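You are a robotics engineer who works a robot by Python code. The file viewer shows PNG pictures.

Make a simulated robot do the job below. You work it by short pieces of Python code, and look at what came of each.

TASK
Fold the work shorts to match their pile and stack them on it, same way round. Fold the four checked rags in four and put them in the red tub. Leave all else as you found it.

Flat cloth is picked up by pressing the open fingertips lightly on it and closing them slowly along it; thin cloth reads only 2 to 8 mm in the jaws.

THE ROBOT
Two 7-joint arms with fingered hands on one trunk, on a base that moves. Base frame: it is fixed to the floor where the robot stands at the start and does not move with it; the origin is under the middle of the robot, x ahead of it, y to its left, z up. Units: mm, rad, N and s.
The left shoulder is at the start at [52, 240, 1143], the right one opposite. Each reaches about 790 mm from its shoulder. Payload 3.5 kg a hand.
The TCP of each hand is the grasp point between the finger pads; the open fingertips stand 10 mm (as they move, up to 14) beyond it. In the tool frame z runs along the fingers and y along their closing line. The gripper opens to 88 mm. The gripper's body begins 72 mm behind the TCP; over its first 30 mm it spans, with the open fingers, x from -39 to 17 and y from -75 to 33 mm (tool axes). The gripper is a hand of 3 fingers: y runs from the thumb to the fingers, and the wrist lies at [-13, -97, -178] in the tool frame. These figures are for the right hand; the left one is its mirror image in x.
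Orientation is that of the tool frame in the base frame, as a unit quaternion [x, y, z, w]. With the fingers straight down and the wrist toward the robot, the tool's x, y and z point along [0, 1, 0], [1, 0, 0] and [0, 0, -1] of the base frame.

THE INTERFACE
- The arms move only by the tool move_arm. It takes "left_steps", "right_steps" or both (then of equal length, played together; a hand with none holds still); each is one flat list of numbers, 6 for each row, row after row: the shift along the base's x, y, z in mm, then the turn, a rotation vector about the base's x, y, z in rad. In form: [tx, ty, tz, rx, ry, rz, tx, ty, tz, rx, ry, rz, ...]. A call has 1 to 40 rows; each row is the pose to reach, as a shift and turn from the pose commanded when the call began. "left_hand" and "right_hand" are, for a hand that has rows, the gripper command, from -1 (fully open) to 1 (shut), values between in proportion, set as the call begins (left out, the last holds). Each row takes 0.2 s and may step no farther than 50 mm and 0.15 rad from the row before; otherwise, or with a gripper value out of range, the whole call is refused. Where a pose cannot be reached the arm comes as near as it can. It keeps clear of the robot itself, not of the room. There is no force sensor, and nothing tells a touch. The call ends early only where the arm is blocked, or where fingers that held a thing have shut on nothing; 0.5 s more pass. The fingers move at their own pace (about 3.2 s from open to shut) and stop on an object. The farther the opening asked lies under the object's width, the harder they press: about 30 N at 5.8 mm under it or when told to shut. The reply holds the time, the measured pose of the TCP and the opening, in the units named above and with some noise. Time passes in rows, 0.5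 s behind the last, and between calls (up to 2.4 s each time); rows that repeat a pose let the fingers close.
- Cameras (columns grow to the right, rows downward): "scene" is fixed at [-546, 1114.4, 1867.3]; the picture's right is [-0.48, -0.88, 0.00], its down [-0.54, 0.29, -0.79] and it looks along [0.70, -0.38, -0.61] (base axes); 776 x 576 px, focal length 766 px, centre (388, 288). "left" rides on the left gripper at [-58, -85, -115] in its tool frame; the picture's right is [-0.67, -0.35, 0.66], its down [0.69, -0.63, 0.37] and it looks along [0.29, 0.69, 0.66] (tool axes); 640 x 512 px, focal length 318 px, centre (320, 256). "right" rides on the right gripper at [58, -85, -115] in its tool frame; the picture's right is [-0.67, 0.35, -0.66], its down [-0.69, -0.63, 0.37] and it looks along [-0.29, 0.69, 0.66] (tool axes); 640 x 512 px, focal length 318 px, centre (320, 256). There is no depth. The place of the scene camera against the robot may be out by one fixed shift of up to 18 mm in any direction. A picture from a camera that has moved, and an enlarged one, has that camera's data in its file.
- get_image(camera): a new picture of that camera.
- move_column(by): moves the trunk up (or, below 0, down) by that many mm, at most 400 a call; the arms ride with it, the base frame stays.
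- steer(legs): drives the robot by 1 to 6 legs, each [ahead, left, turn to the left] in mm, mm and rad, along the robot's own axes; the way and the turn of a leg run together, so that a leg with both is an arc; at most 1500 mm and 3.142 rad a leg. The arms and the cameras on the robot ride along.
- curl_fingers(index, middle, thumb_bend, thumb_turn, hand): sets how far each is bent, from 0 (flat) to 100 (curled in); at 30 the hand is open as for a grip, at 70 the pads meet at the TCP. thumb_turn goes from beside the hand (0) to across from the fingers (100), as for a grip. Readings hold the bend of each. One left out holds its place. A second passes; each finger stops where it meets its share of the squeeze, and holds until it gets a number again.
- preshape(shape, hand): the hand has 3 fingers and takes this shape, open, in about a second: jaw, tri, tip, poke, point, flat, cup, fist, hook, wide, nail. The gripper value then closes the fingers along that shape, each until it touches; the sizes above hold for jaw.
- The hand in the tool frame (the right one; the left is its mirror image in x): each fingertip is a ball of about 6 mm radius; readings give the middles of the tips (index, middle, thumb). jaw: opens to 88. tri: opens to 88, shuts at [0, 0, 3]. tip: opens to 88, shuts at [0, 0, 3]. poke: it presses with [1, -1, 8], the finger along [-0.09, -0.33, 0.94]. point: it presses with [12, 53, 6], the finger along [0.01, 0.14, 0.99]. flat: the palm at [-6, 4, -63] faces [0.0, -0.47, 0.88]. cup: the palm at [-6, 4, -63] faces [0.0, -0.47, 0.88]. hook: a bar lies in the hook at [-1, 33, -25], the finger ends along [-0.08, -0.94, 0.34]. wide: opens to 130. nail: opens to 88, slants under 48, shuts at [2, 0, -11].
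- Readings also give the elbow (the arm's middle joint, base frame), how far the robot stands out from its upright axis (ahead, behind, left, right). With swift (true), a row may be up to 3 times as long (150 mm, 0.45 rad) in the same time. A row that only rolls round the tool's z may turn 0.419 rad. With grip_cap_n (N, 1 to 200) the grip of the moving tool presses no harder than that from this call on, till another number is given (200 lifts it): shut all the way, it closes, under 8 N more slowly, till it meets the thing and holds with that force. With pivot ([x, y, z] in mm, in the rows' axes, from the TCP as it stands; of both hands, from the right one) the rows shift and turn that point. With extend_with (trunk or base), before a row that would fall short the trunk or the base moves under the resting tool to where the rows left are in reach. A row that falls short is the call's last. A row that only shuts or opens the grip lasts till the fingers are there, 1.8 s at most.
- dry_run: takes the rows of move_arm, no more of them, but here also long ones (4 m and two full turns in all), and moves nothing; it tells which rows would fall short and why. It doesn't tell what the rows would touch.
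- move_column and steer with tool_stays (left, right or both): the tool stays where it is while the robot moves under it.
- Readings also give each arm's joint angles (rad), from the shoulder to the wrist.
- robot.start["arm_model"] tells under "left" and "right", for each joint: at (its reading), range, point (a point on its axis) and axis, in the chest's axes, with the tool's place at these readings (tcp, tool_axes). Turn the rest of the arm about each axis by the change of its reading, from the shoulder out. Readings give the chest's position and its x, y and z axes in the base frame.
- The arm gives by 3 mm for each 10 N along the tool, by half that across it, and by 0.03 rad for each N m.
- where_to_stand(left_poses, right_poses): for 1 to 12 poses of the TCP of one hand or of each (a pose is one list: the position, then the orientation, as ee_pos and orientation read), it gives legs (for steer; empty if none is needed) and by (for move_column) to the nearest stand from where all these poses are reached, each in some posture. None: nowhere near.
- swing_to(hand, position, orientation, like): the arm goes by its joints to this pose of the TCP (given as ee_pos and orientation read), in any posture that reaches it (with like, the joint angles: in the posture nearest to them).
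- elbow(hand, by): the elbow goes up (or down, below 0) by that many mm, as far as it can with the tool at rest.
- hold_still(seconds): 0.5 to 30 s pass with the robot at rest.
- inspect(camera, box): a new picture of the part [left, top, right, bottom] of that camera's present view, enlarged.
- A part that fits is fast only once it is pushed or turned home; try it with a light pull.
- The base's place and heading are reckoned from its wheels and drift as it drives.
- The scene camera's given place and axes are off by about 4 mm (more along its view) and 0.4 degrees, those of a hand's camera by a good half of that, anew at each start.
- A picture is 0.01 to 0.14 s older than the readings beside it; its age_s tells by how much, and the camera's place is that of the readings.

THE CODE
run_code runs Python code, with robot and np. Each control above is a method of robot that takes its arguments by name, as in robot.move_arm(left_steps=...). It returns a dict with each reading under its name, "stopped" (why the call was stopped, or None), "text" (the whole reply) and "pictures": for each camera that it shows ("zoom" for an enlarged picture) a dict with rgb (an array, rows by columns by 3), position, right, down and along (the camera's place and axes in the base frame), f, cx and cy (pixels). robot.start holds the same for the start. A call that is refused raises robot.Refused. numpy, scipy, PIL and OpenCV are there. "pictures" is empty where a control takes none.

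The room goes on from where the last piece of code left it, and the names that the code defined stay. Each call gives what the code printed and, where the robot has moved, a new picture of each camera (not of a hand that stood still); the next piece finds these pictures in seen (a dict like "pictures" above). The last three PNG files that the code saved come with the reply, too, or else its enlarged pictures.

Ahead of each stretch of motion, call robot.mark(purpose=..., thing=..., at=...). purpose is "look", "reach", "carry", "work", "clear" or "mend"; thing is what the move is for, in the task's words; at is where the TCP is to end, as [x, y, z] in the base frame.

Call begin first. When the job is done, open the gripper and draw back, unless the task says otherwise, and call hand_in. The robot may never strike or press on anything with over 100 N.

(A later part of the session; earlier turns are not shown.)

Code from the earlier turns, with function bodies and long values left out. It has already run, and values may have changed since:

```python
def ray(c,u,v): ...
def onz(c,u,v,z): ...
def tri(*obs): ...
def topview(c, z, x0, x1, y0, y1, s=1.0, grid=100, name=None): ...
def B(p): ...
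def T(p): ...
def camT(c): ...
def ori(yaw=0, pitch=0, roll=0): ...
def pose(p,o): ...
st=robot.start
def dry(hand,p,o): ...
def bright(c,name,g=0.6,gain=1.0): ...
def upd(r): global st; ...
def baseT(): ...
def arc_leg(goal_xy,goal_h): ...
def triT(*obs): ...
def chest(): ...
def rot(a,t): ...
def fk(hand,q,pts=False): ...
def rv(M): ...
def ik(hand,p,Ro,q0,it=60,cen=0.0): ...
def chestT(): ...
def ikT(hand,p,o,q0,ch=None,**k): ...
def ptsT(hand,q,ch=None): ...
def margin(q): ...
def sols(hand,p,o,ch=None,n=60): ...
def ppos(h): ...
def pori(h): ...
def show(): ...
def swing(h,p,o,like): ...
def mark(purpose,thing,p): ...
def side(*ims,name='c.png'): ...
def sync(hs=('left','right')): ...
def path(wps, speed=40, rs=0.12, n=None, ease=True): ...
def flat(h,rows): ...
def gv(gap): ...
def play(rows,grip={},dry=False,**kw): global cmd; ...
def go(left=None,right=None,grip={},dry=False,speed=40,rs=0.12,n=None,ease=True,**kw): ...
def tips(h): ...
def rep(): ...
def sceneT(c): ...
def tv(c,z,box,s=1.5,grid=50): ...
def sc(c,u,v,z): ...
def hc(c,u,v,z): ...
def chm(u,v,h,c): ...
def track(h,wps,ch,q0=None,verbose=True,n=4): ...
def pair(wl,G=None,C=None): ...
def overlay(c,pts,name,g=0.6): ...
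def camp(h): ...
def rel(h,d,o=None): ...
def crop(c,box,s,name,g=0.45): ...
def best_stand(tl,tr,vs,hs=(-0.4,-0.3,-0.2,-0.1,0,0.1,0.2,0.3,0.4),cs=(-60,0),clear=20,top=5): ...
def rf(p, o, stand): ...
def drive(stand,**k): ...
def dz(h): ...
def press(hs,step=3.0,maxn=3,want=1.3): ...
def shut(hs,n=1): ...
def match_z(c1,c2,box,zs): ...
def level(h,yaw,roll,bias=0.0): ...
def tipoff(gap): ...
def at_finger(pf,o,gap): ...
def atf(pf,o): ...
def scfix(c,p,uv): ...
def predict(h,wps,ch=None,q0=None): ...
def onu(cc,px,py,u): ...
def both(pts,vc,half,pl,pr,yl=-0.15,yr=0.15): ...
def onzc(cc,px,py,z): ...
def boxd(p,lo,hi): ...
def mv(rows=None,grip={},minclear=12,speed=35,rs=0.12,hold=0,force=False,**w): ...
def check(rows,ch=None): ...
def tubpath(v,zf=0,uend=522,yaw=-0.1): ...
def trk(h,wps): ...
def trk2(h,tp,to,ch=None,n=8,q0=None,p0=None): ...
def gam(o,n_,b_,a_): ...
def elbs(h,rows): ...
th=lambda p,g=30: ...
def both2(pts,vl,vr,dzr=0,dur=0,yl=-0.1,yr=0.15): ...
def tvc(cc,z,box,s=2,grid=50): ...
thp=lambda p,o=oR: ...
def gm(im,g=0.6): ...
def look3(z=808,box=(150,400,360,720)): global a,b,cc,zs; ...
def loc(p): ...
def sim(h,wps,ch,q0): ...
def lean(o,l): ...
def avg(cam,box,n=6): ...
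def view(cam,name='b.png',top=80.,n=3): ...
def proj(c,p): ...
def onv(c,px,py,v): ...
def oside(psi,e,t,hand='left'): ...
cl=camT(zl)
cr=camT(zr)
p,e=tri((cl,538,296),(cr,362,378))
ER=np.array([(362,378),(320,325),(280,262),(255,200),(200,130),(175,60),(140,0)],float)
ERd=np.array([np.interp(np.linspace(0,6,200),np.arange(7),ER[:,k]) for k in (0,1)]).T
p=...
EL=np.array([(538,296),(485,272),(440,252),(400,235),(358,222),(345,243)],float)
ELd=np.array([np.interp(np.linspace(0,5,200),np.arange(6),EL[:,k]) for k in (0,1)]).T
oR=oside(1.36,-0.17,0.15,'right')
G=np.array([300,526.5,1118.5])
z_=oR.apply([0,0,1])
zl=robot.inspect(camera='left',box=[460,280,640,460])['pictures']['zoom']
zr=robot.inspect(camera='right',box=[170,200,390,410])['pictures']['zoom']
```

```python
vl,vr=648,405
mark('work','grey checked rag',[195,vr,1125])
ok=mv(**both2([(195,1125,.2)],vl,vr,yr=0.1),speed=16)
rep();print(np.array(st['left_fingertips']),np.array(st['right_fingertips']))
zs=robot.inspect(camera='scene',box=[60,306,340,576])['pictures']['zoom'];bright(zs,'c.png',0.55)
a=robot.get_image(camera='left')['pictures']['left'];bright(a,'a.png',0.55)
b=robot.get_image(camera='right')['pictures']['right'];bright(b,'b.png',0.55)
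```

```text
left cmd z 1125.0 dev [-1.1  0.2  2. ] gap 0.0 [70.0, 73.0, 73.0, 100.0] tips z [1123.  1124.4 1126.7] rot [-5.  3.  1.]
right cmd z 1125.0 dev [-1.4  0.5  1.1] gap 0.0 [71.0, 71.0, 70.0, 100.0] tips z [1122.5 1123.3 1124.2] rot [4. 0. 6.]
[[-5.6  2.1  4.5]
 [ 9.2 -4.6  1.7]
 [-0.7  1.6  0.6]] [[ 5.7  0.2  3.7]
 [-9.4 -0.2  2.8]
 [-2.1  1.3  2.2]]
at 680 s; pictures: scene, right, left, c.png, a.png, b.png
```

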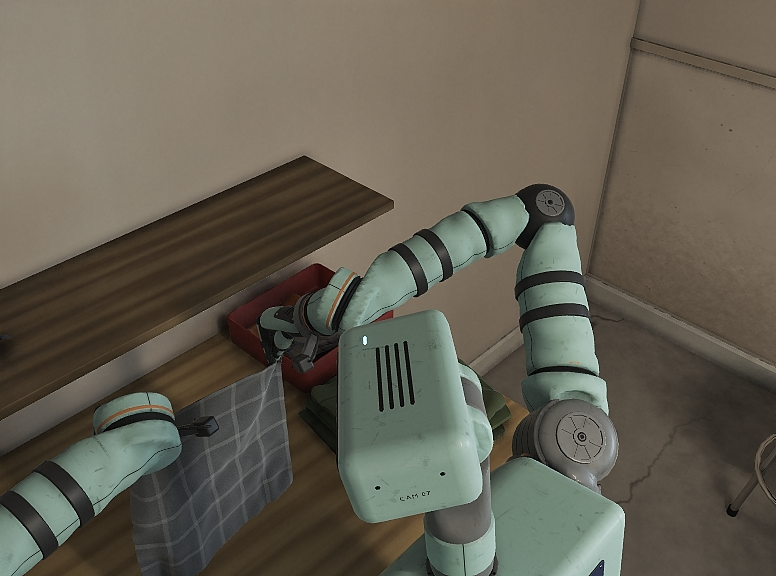

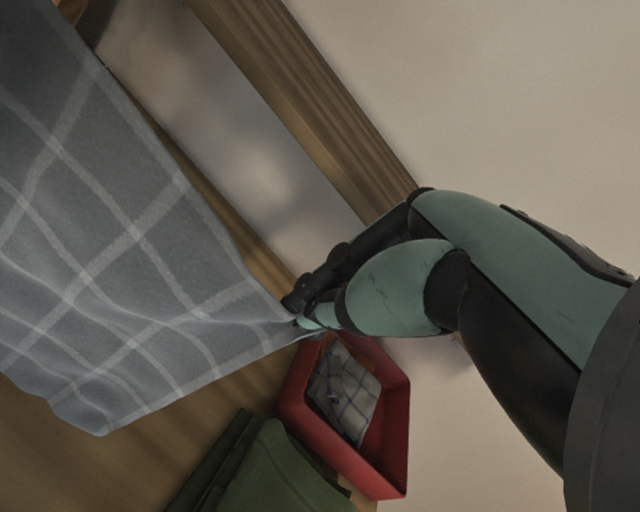

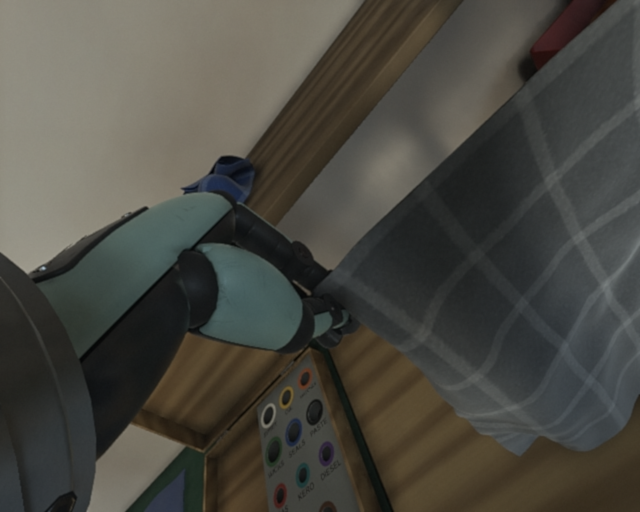

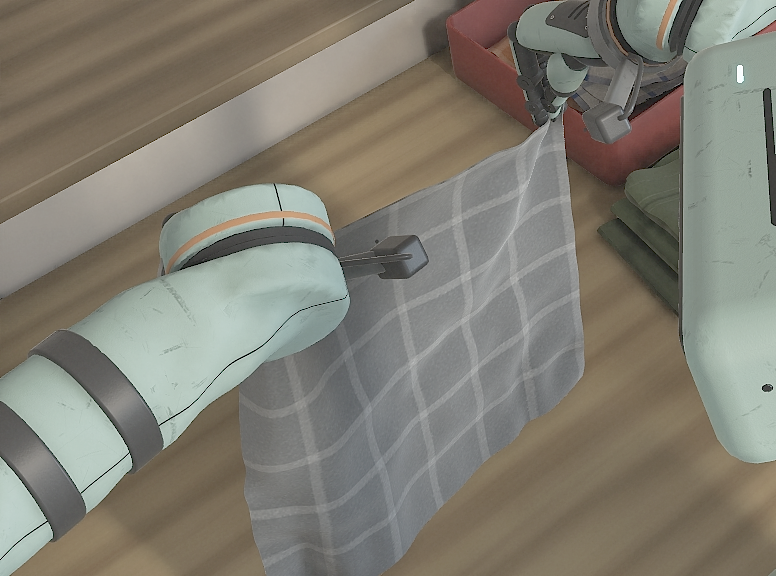

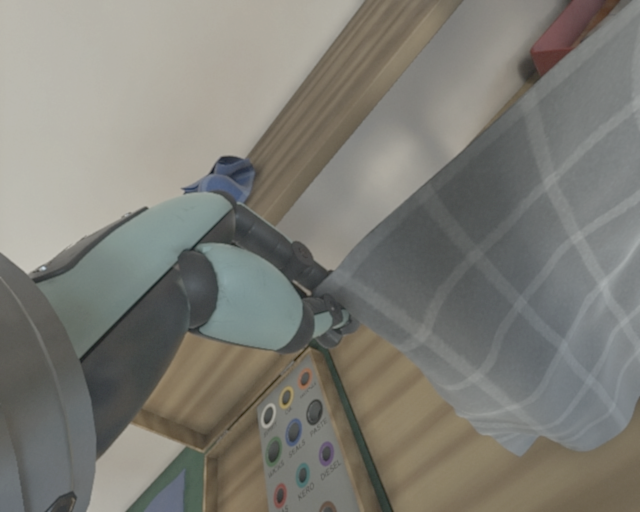

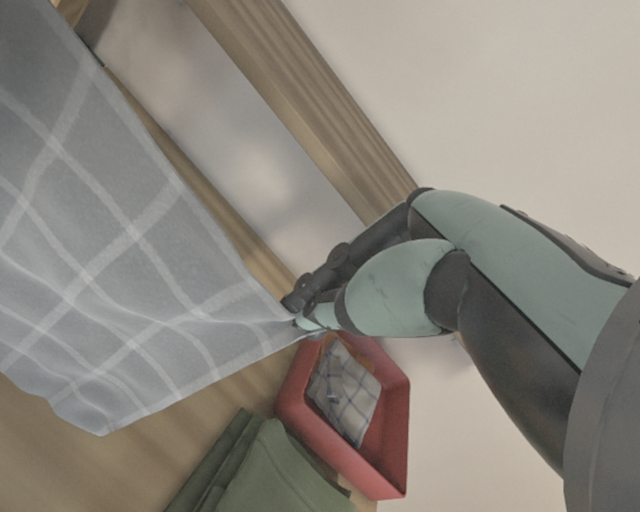

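```python
cs=sceneT(zs);cs['position']=cs['position']+[3,-8,6];ca=camT(a);cb=camT(b)
print('right bottom',tri((cs,583,375),(cb,103,436)))
zl=robot.inspect(camera='left',box=[420,350,640,500])['pictures']['zoom'];bright(zl,'a.png',0.5)
zs2=robot.inspect(camera='scene',box=[115,480,245,576])['pictures']['zoom'];bright(zs2,'c.png',0.55)
print('x',tri((cs,466,322),(cb,68,300)),tri((cs,526,378),(cb,110,393)))
```

```text
right bottom (array([193.4, 403.1, 850.3]), [1.3, 1.3])
x (array([191.9, 495.7, 991.9]), [0.5, 0.5]) (array([232.3, 426.9, 831.7]), [4.3, 4.3])
at 684 s; pictures: a.png, c.png
```

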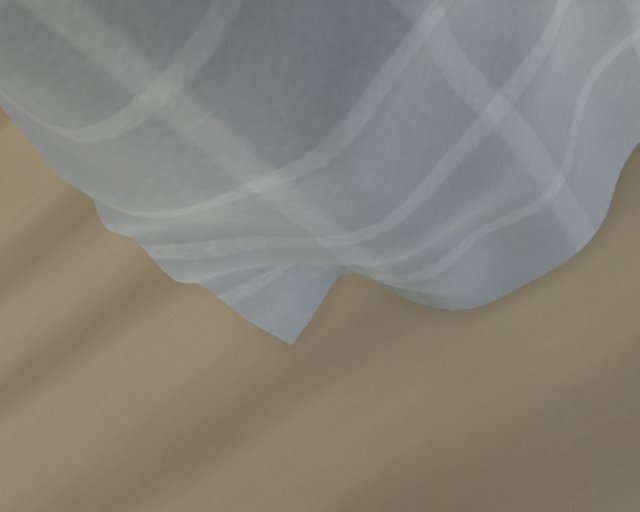

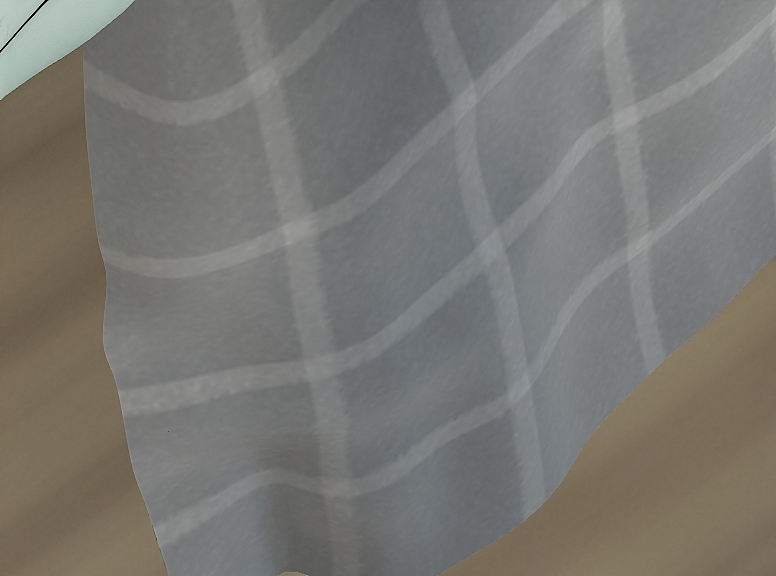

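```python
cs2=sceneT(zs2);cs2['position']=cs2['position']+[3,-8,6];cl=camT(zl)
for n,a_,b_ in [('s4 bottom',(535,512),(583,245)),('s4 last',(520,395),(552,197)),('s4 2nd',(490,250),(497,112)),('s5 3rd',(298,230),(255,185)),('s5 4th',(262,82),(160,97)),('edge last',(160,533),(228,303))]:
    print(n,*tri((cs2,*a_),(cl,*b_)))
print([onz(cl,292,344,z).round() for z in (850,860,870)])
```

```text
s4 bottom [168.7 591.9 845.6] [0.1, 0.1]
s4 last [168.9 588.5 891.7] [0.4, 0.4]
s4 2nd [174.9 583.7 939.7] [0.3, 0.3]
s5 3rd [171.6 629.1 995.9] [1.5, 1.5]
s5 4th [ 174.7  625.7 1043. ] [0.7, 0.7]
edge last [192.3 671.9 899.2] [0.2, 0.2]
[array([190., 675., 850.]), array([187., 673., 860.]), array([184., 671., 870.])]
at 684 s; pictures: none, as the robot has not moved
```

```python
mark('work','grey checked rag',[368,vr,925])
ok=mv(**both2([(205,1082,.2),(230,1055,.2),(295,998,.25),(368,925,.3)],vl,vr,yr=0.1),speed=24)
rep()
look3(z=804,box=(130,400,370,710))
```

```text
left cmd z 925.0 dev [-1.1 -0.2  1.3] gap 0.0 [70.0, 73.0, 73.0, 100.0] tips z [922.6 923.3 926.2] rot [-1.  2.  0.]
right cmd z 925.0 dev [-1.5  0.6  1.1] gap 0.0 [73.0, 71.0, 70.0, 100.0] tips z [923.5 922.5 926.5] rot [1. 1. 1.]
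at 688 s; pictures: scene, right, left, c.png, a.png, b.png
```

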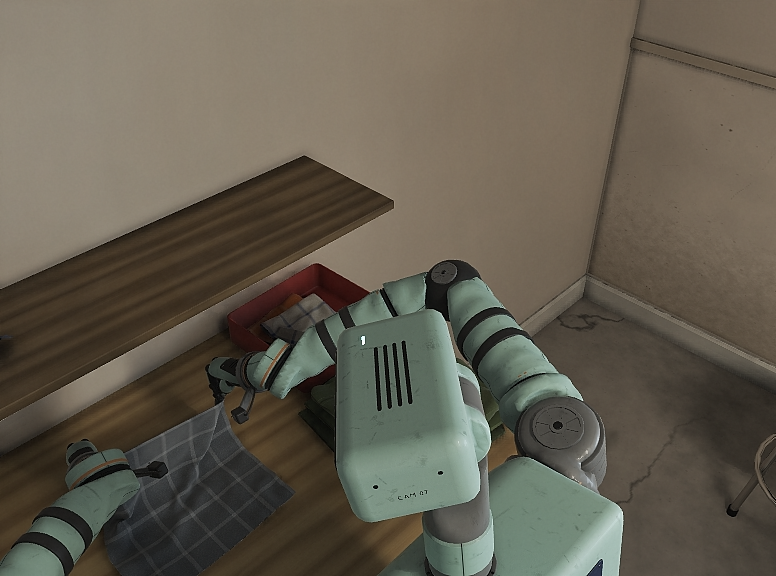

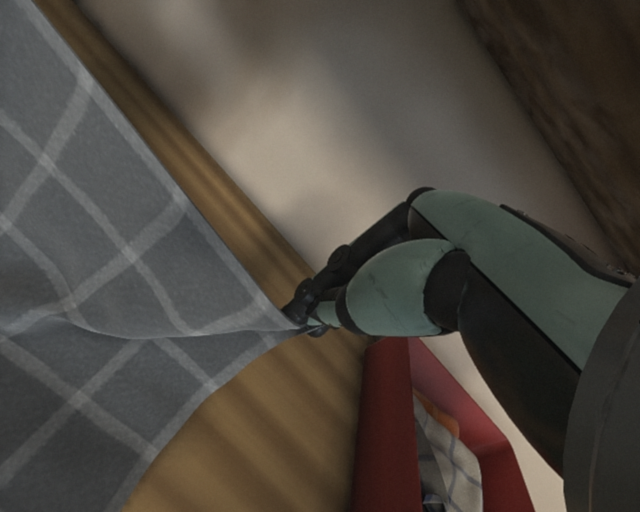

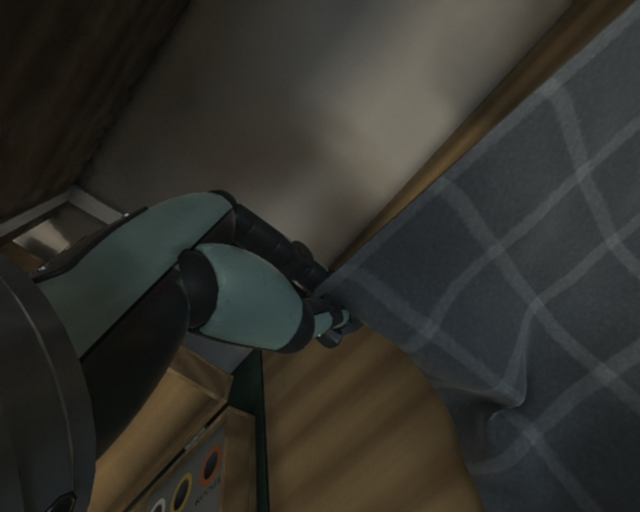

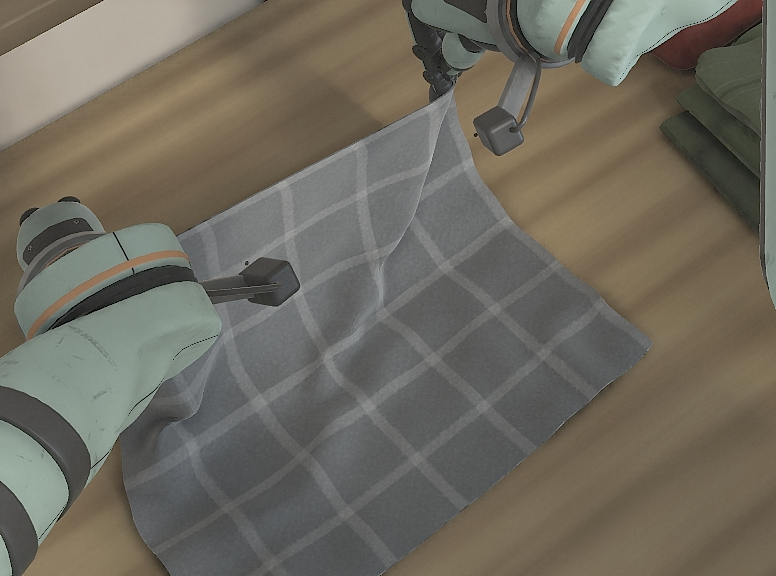

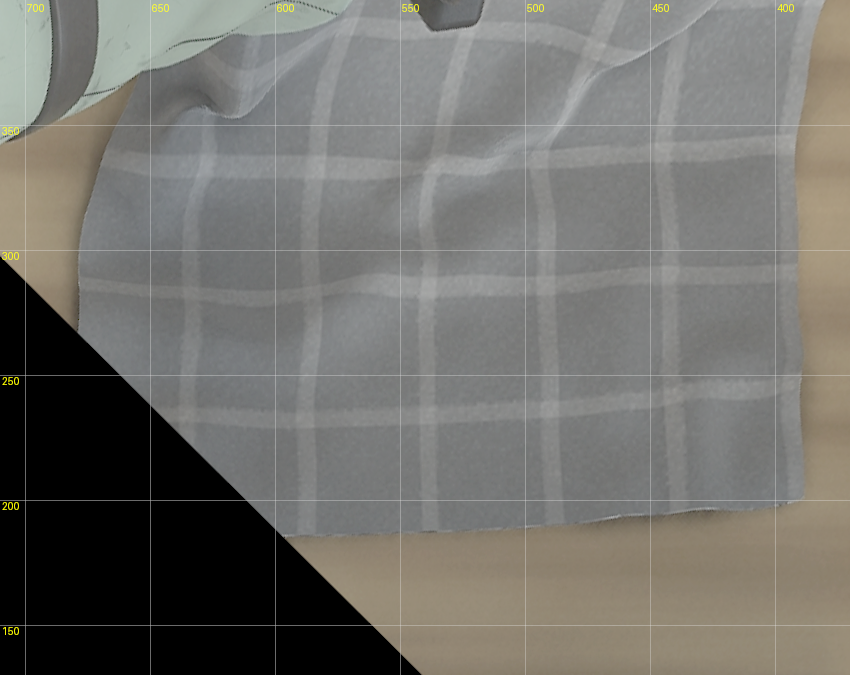

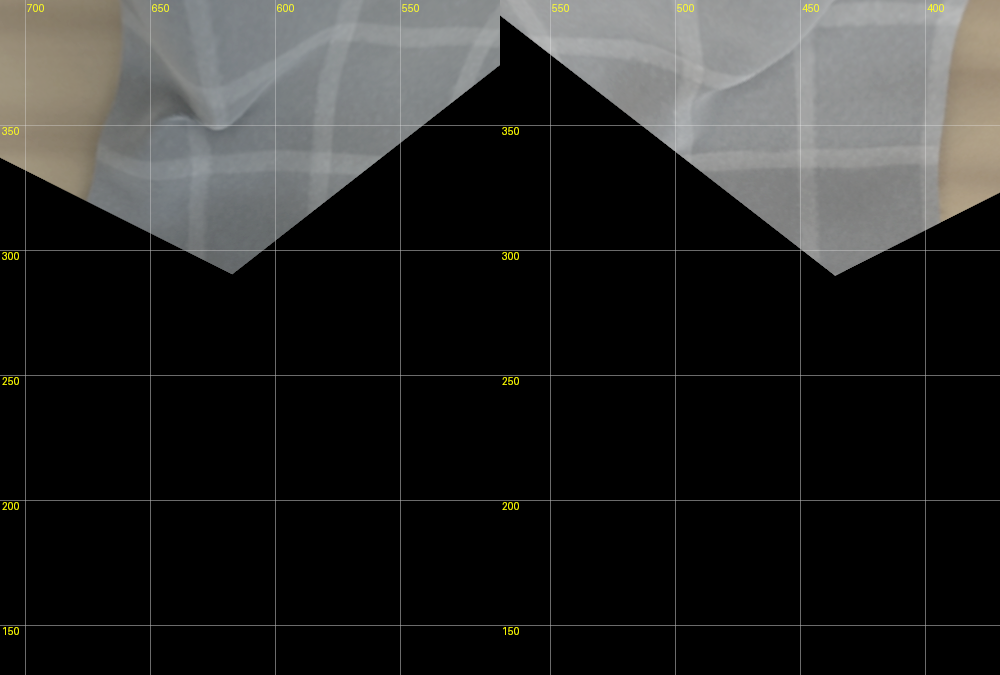

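```python
pts=[(327,911,.3),(287,882,.32),(259,852,.35),(245,836,.38),(234,824,.4)]
Wl=[([u-d,650,z],ori(-.1,p)) for (u,z,p),d in zip(pts,(5,8,11,12,12))];Wr=[([u,406,z],ori(.1,p)) for u,z,p in pts]
rows=path(dict(left=Wl,right=Wr),22);print(elbs('left',rows['left'])[[0,-1]],elbs('right',rows['right'])[[0,-1]])
mark('work','grey checked rag',[234,406,824])
ok=mv(rows)
rep()
look3(z=806,box=(150,400,360,720))
```

```text
[[  51.  906. 1116.]
 [  -3.  944. 1035.]] [[  65.  163. 1181.]
 [  42.  133. 1096.]]
dev right [-2.1  1.3  1.8]
left cmd z 824.0 dev [-1.  -0.1  2.2] gap 0.0 [70.0, 73.0, 73.0, 100.0] tips z [822.9 822.8 824. ] rot [-6.  4.  2.]
right cmd z 824.0 dev [-2.1  1.3  1.8] gap 0.0 [73.0, 70.0, 70.0, 100.0] tips z [822.8 822.5 826.6] rot [1. 4. 3.]
at 691 s; pictures: scene, right, left, c.png, a.png, b.png
```

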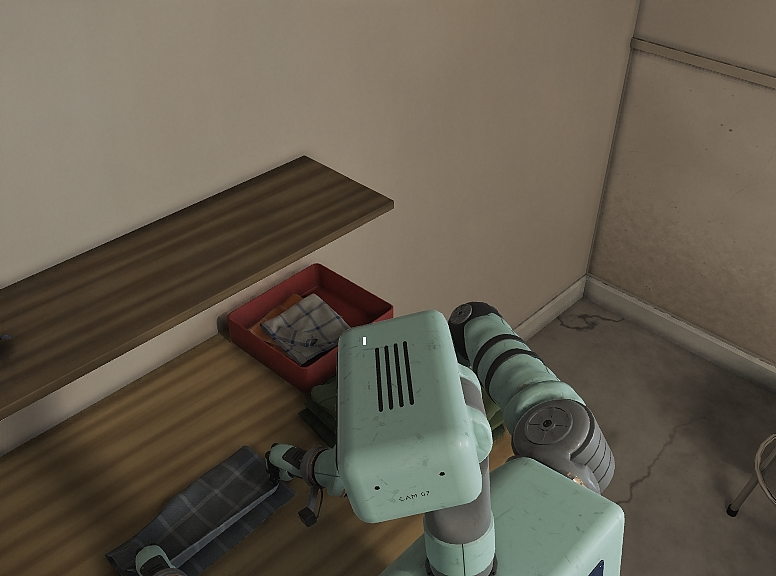

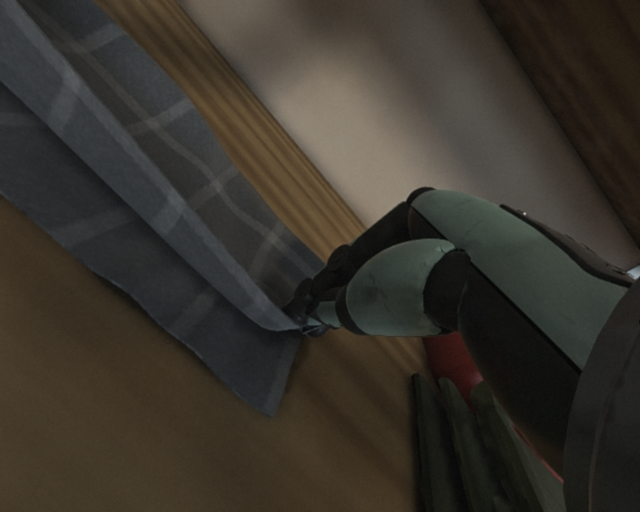

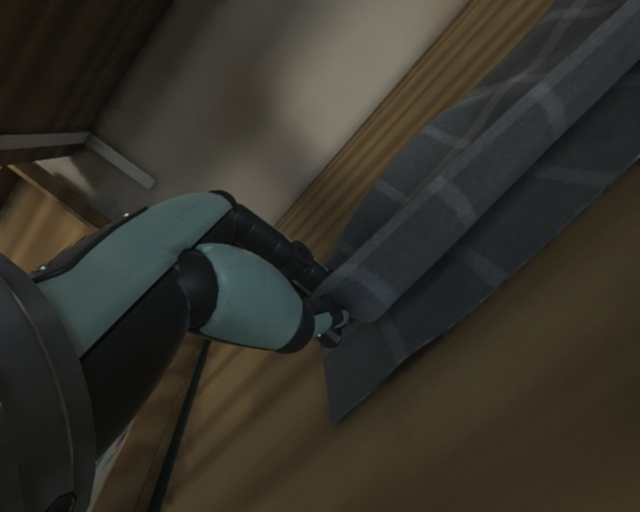

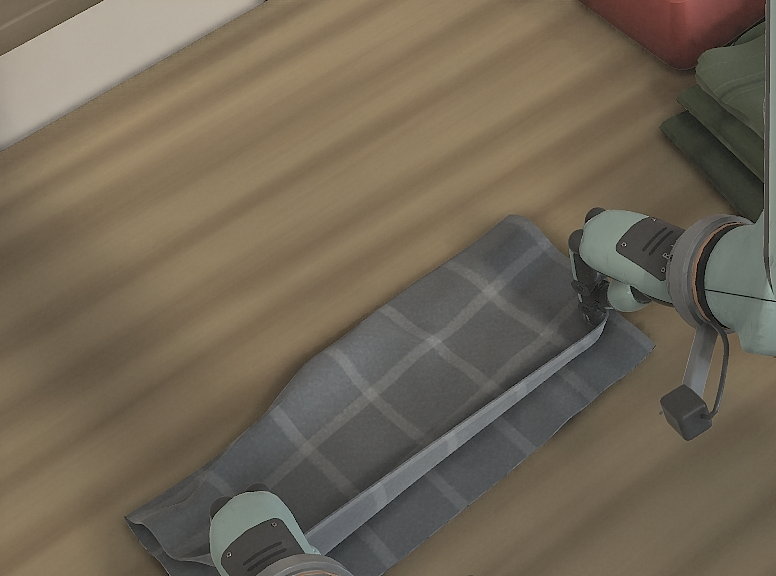

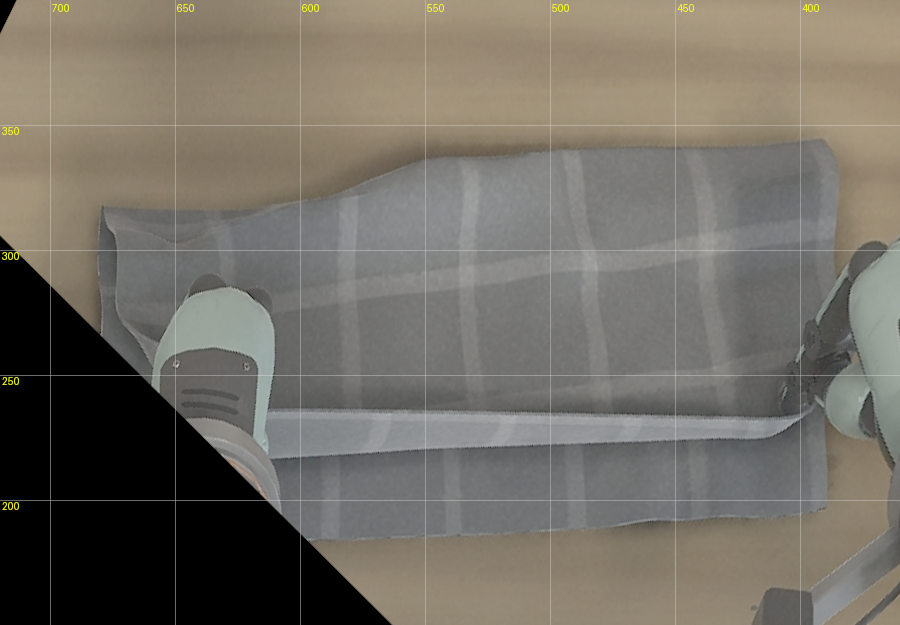

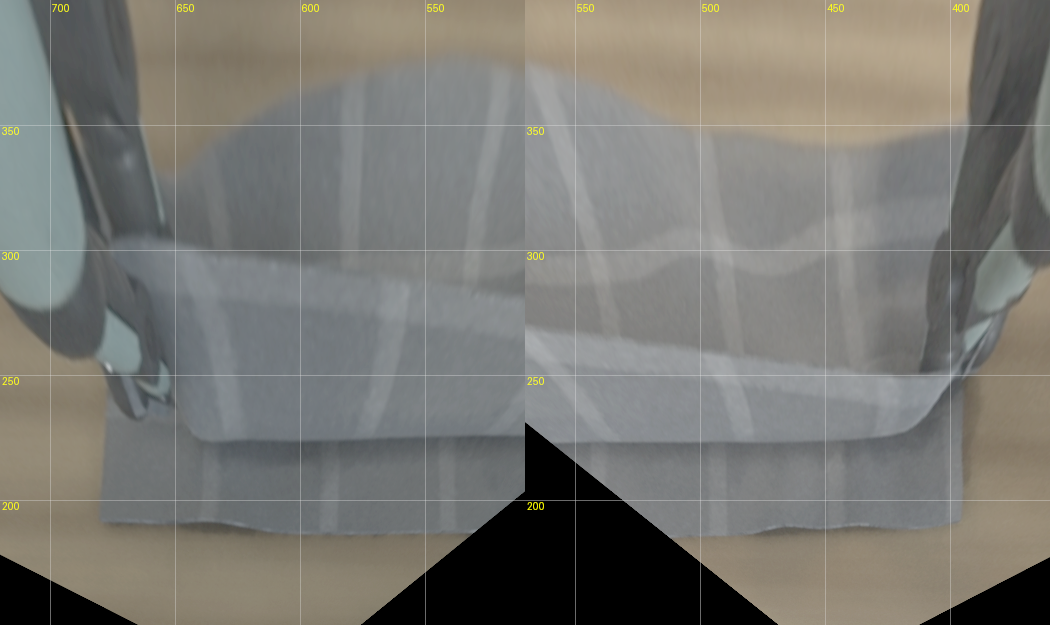

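```python
zs=robot.inspect(camera='scene',box=[90,505,190,576])['pictures']['zoom'];bright(zs,'c.png',0.45)
zl=robot.inspect(camera='left',box=[290,100,500,300])['pictures']['zoom'];bright(zl,'a.png',0.4)
```

```text
at 691 s; pictures: c.png, a.png
```

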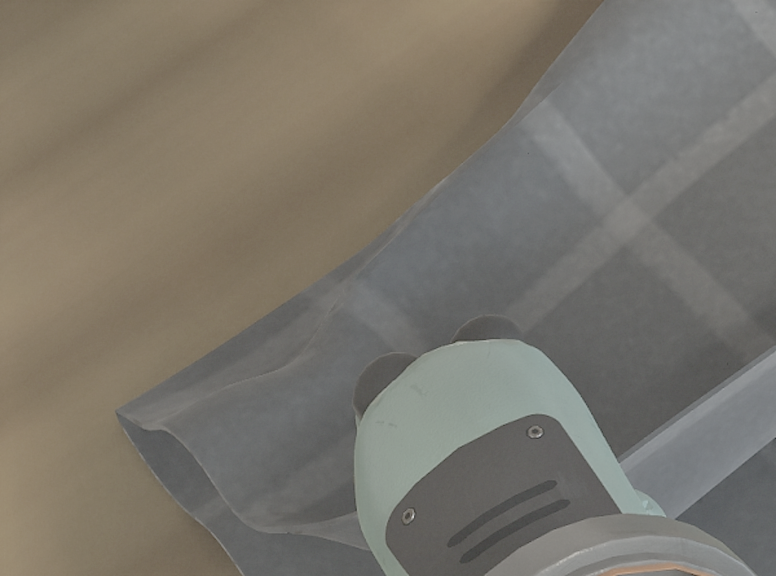

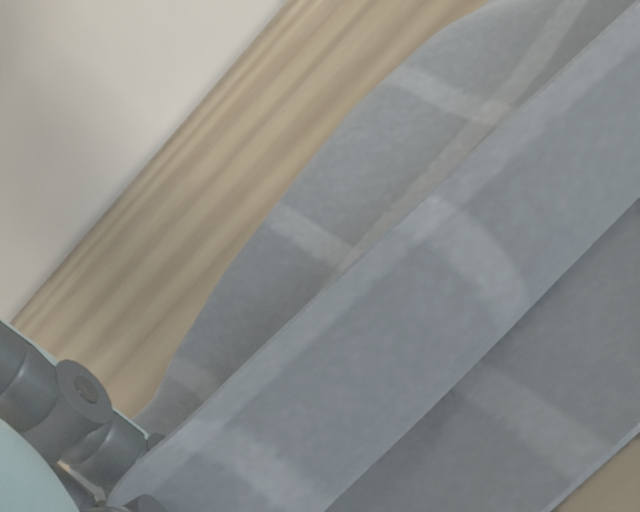

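```python
mark('mend','grey checked rag',[345,406,945])
Wl=[([250,651,875],ori(-.1,.3)),([300,652,930],ori(-.1,.2)),([335,652,962],ori(-.1,.15))];Wr=[([262,406,870],ori(.1,.3)),([310,406,920],ori(.1,.2)),([345,406,945],ori(.1,.15))]
ok=mv(left=Wl,right=Wr,speed=24)
rep()
zs=robot.inspect(camera='scene',box=[60,370,340,576])['pictures']['zoom'];bright(zs,'c.png',0.55)
a=robot.get_image(camera='left')['pictures']['left'];bright(a,'a.png',0.5)
```

```text
dev left [-1.3 -1.   2.8]
dev right [-0.9  1.7  3.1]
left cmd z 962.0 dev [-1.3 -1.   2.8] gap 0.0 [70.0, 73.0, 73.0, 100.0] tips z [960.7 962.4 964. ] rot [-7. -1. -2.]
right cmd z 945.0 dev [-0.9  1.7  3.1] gap 0.0 [73.0, 70.0, 70.0, 100.0] tips z [946.3 943.9 948. ] rot [ 8. -1.  3.]
at 693 s; pictures: scene, right, left, c.png, a.png
```

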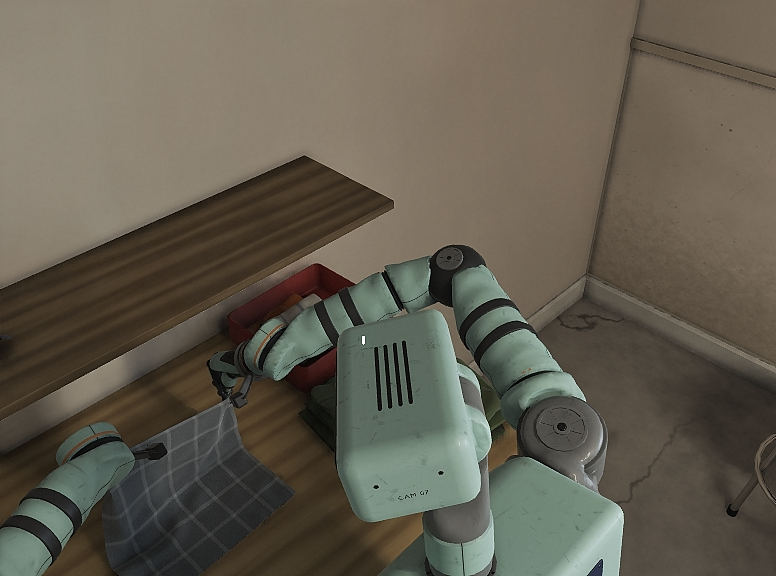

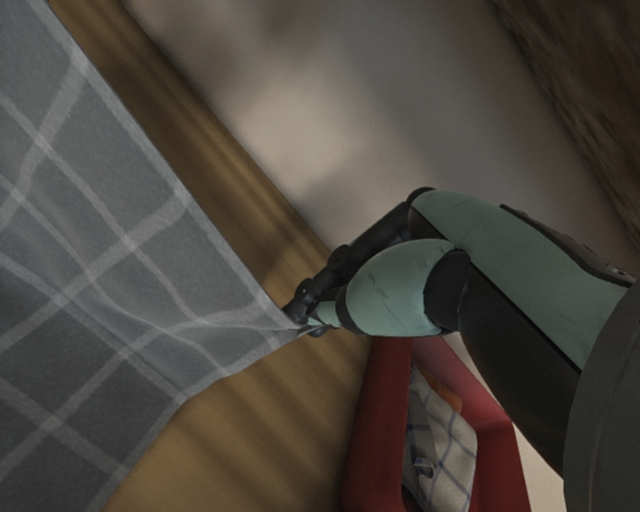

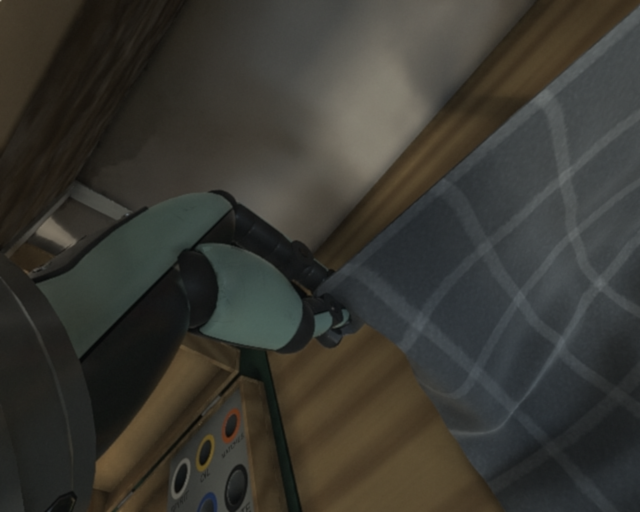

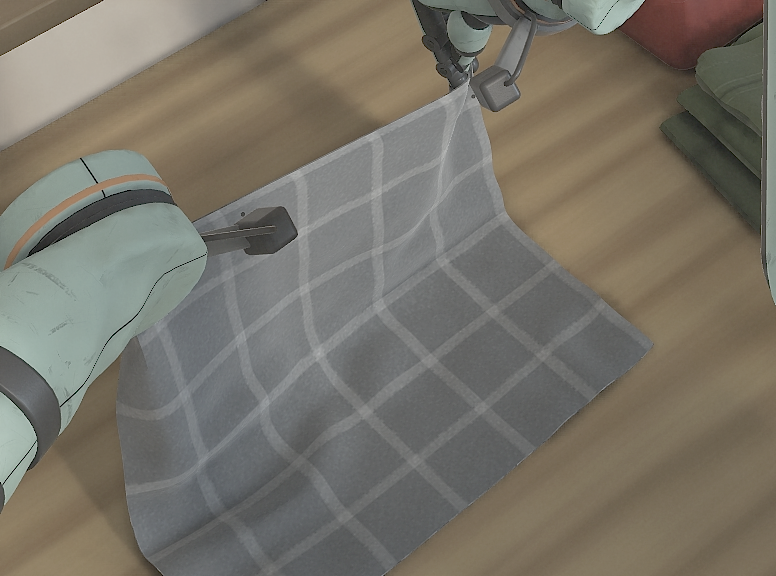

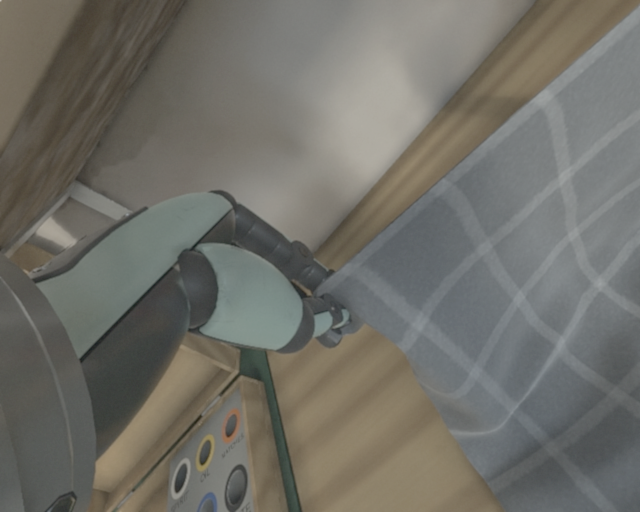

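```python
pts=[(312,935,.2),(280,903,.27),(256,866,.33),(243,839,.37),(233,824,.4)]
Wl=[([u-d,651,z+dz],ori(-.1,p)) for (u,z,p),d,dz in zip(pts,(12,12,11,10,9),(10,6,3,0,0))];Wr=[([u,407,z],ori(.1,p)) for u,z,p in pts]
mark('work','grey checked rag',[233,407,824])
ok=mv(left=Wl,right=Wr,speed=20)
rep()
look3(z=806,box=(150,400,360,720))
```

```text
left cmd z 824.0 dev [-2.  -0.3  1.7] gap 0.0 [70.0, 73.0, 73.0, 100.0] tips z [822.4 822.3 825.3] rot [-2. -2.  0.]
right cmd z 824.0 dev [-2.2  0.8  1.1] gap 0.0 [73.0, 70.0, 70.0, 100.0] tips z [822.1 821.8 825.9] rot [3. 0. 8.]
at 696 s; pictures: scene, right, left, c.png, a.png, b.png
```

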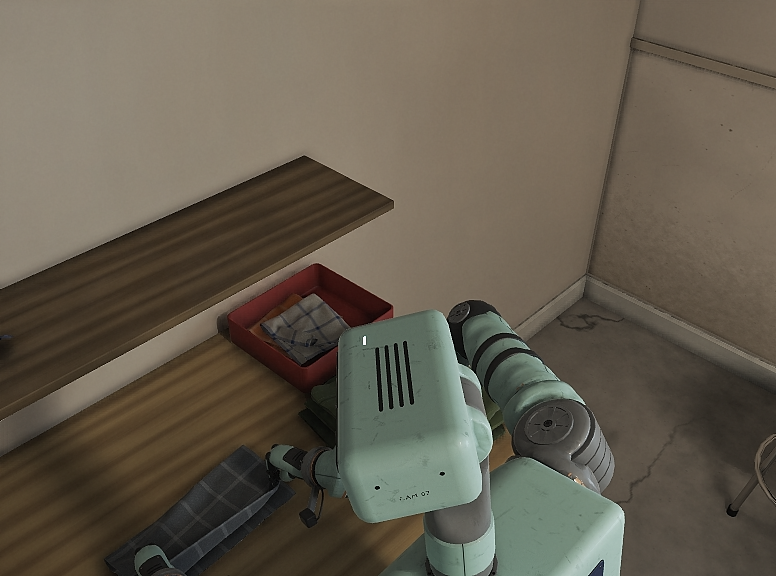

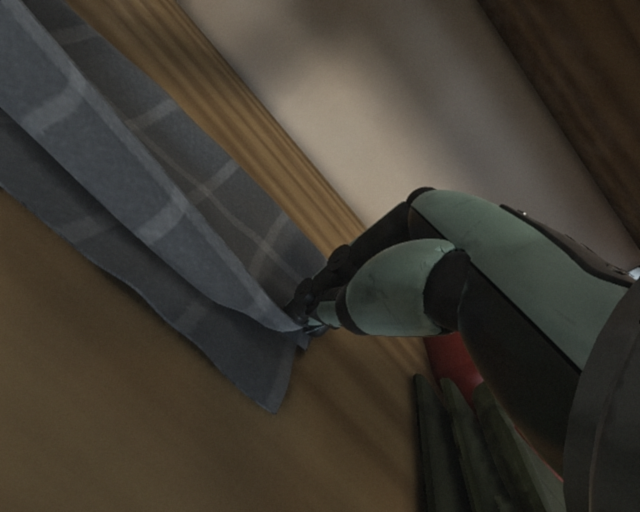

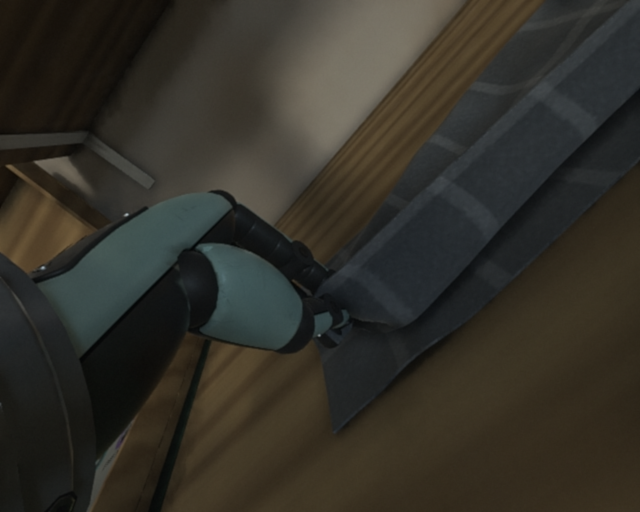

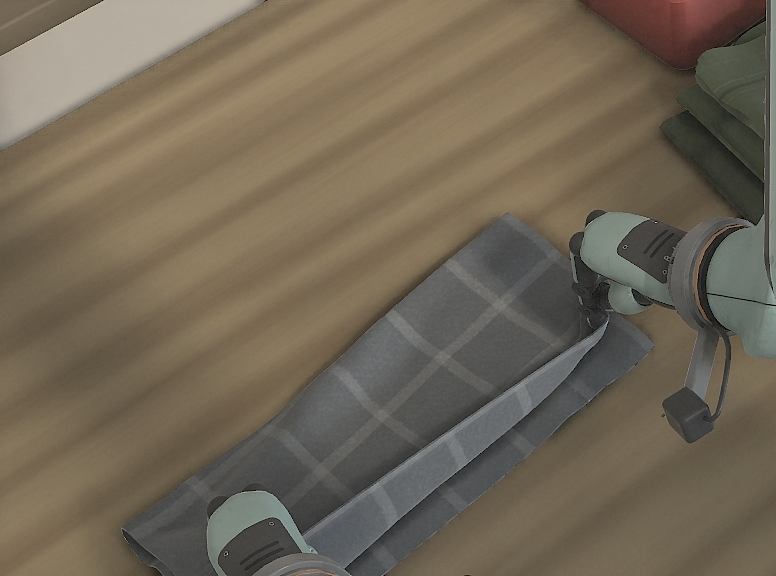

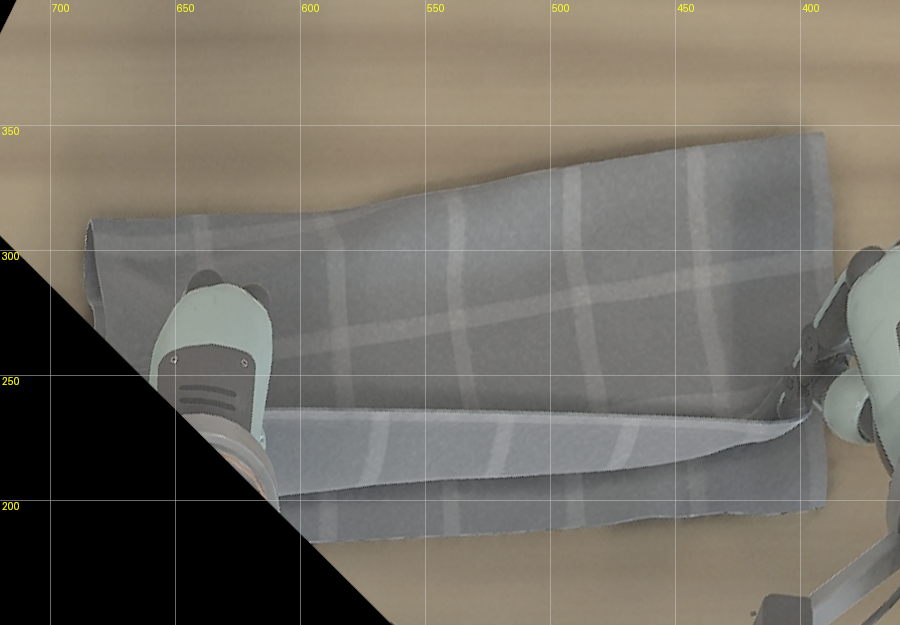

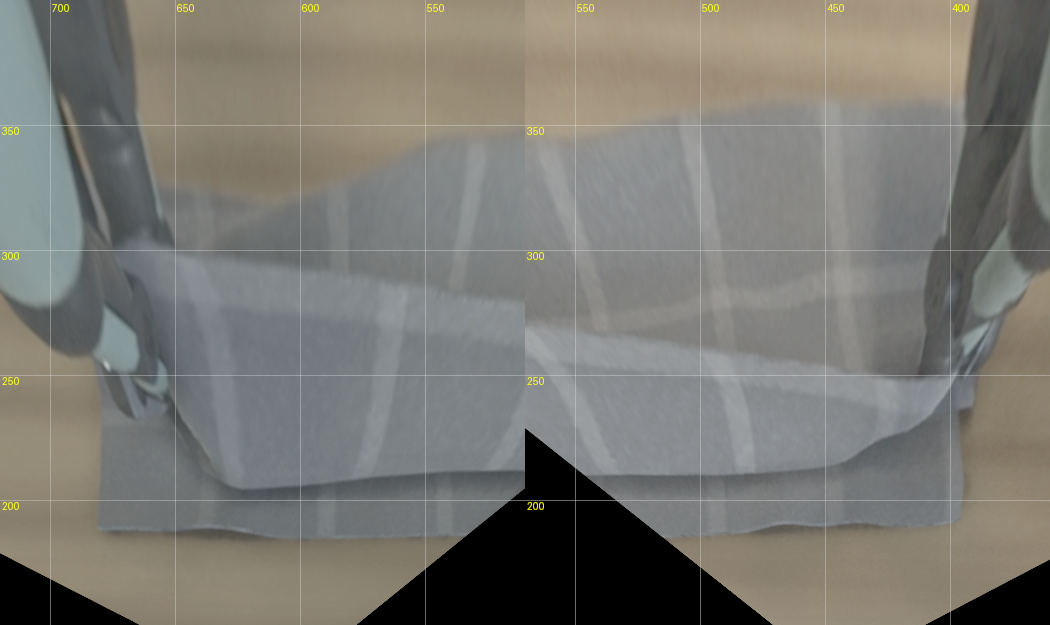

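```python
pts=[(258,875,.3),(305,928,.22),(355,938,.22),(402,905,.28),(436,868,.3)]
Wl=[([u-8,652,z+dz],ori(-.1,p)) for (u,z,p),dz in zip(pts,(4,8,8,3,0))];Wr=[([u,407,z],ori(.1,p)) for u,z,p in pts]
mark('mend','grey checked rag',[436,407,868])
ok=mv(left=Wl,right=Wr,speed=24)
rep()
zs=robot.inspect(camera='scene',box=[60,370,340,576])['pictures']['zoom'];bright(zs,'c.png',0.55)
a=robot.get_image(camera='left')['pictures']['left'];bright(a,'a.png',0.5)
```

```text
dev right [-1.7  1.3  2.4]
left cmd z 868.0 dev [-1.4  0.   1.8] gap 0.0 [70.0, 73.0, 73.0, 100.0] tips z [866.1 866.8 869.3] rot [-3.  6.  4.]
right cmd z 868.0 dev [-1.7  1.3  2.4] gap 0.0 [73.0, 70.0, 70.0, 100.0] tips z [867.8 866.8 870.8] rot [-1.  2.  1.]
at 699 s; pictures: scene, right, left, c.png, a.png
```

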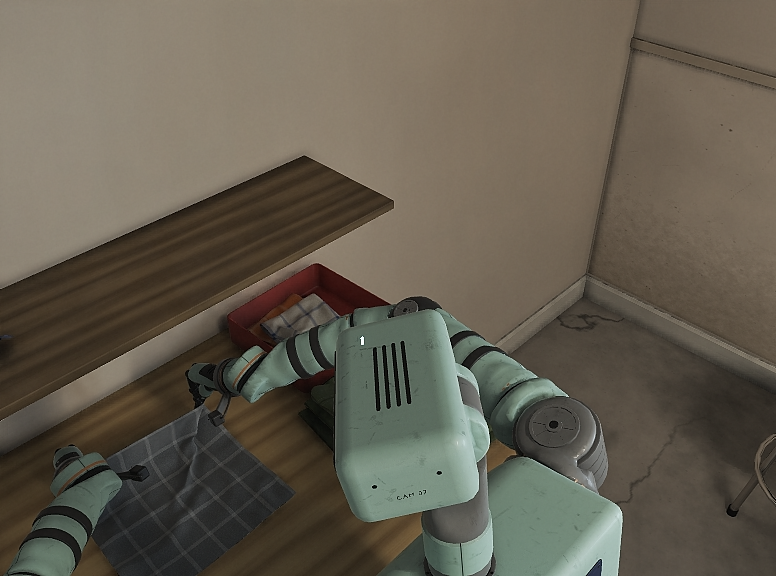

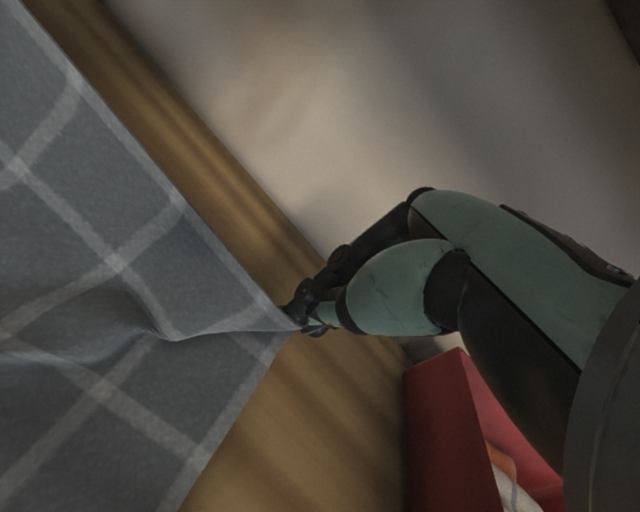

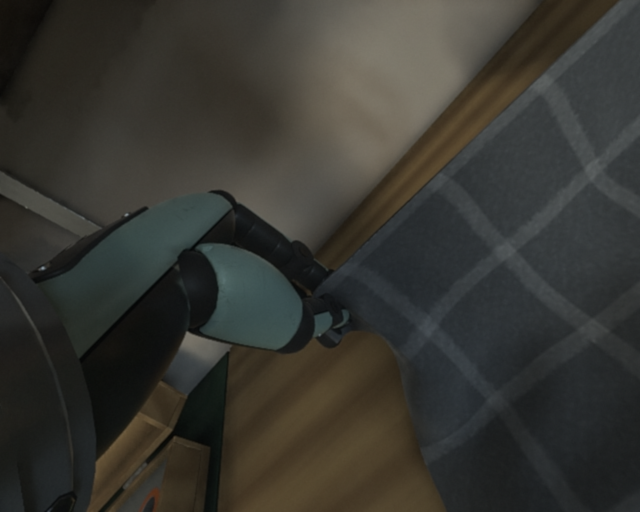

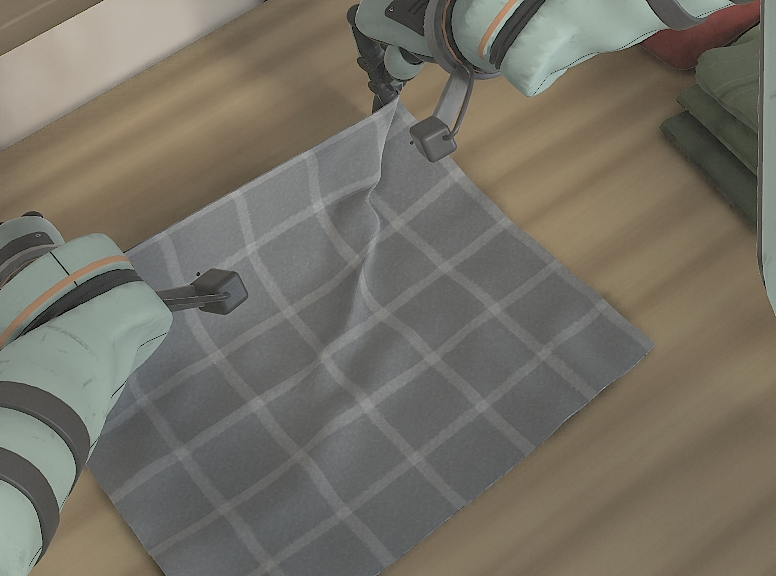

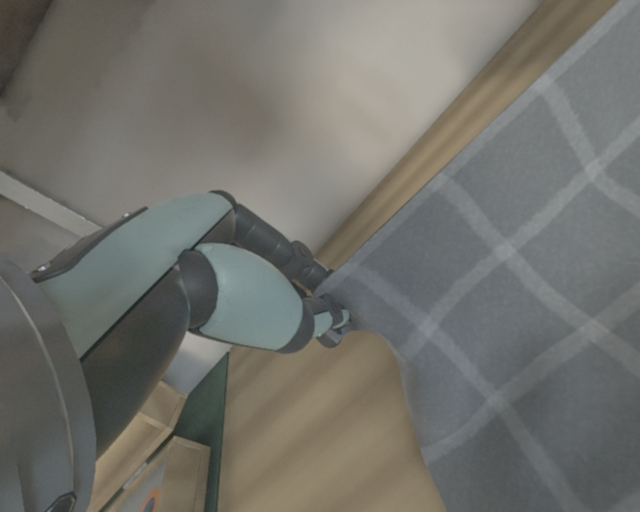

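```python
pts=[(398,885,.28),(348,876,.3),(297,858,.33),(259,840,.37),(235,825,.4)]
Wl=[([u-8,652,z],ori(-.1,p)) for (u,z,p) in pts];Wr=[([u,407,z],ori(.1,p)) for u,z,p in pts]
mark('work','grey checked rag',[235,407,825])
ok=mv(left=Wl,right=Wr,speed=20)
rep()
look3(z=806,box=(150,400,360,720))
```

```text
left cmd z 825.0 dev [-1.5 -0.3  1.5] gap 0.0 [70.0, 73.0, 73.0, 100.0] tips z [823.2 823.1 826.1] rot [-5.  7.  2.]
right cmd z 825.0 dev [-1.6  1.2  1.1] gap 0.0 [73.0, 70.0, 70.0, 100.0] tips z [823.1 822.8 826.9] rot [ 2.  4. -1.]
at 702 s; pictures: scene, right, left, c.png, a.png, b.png
```

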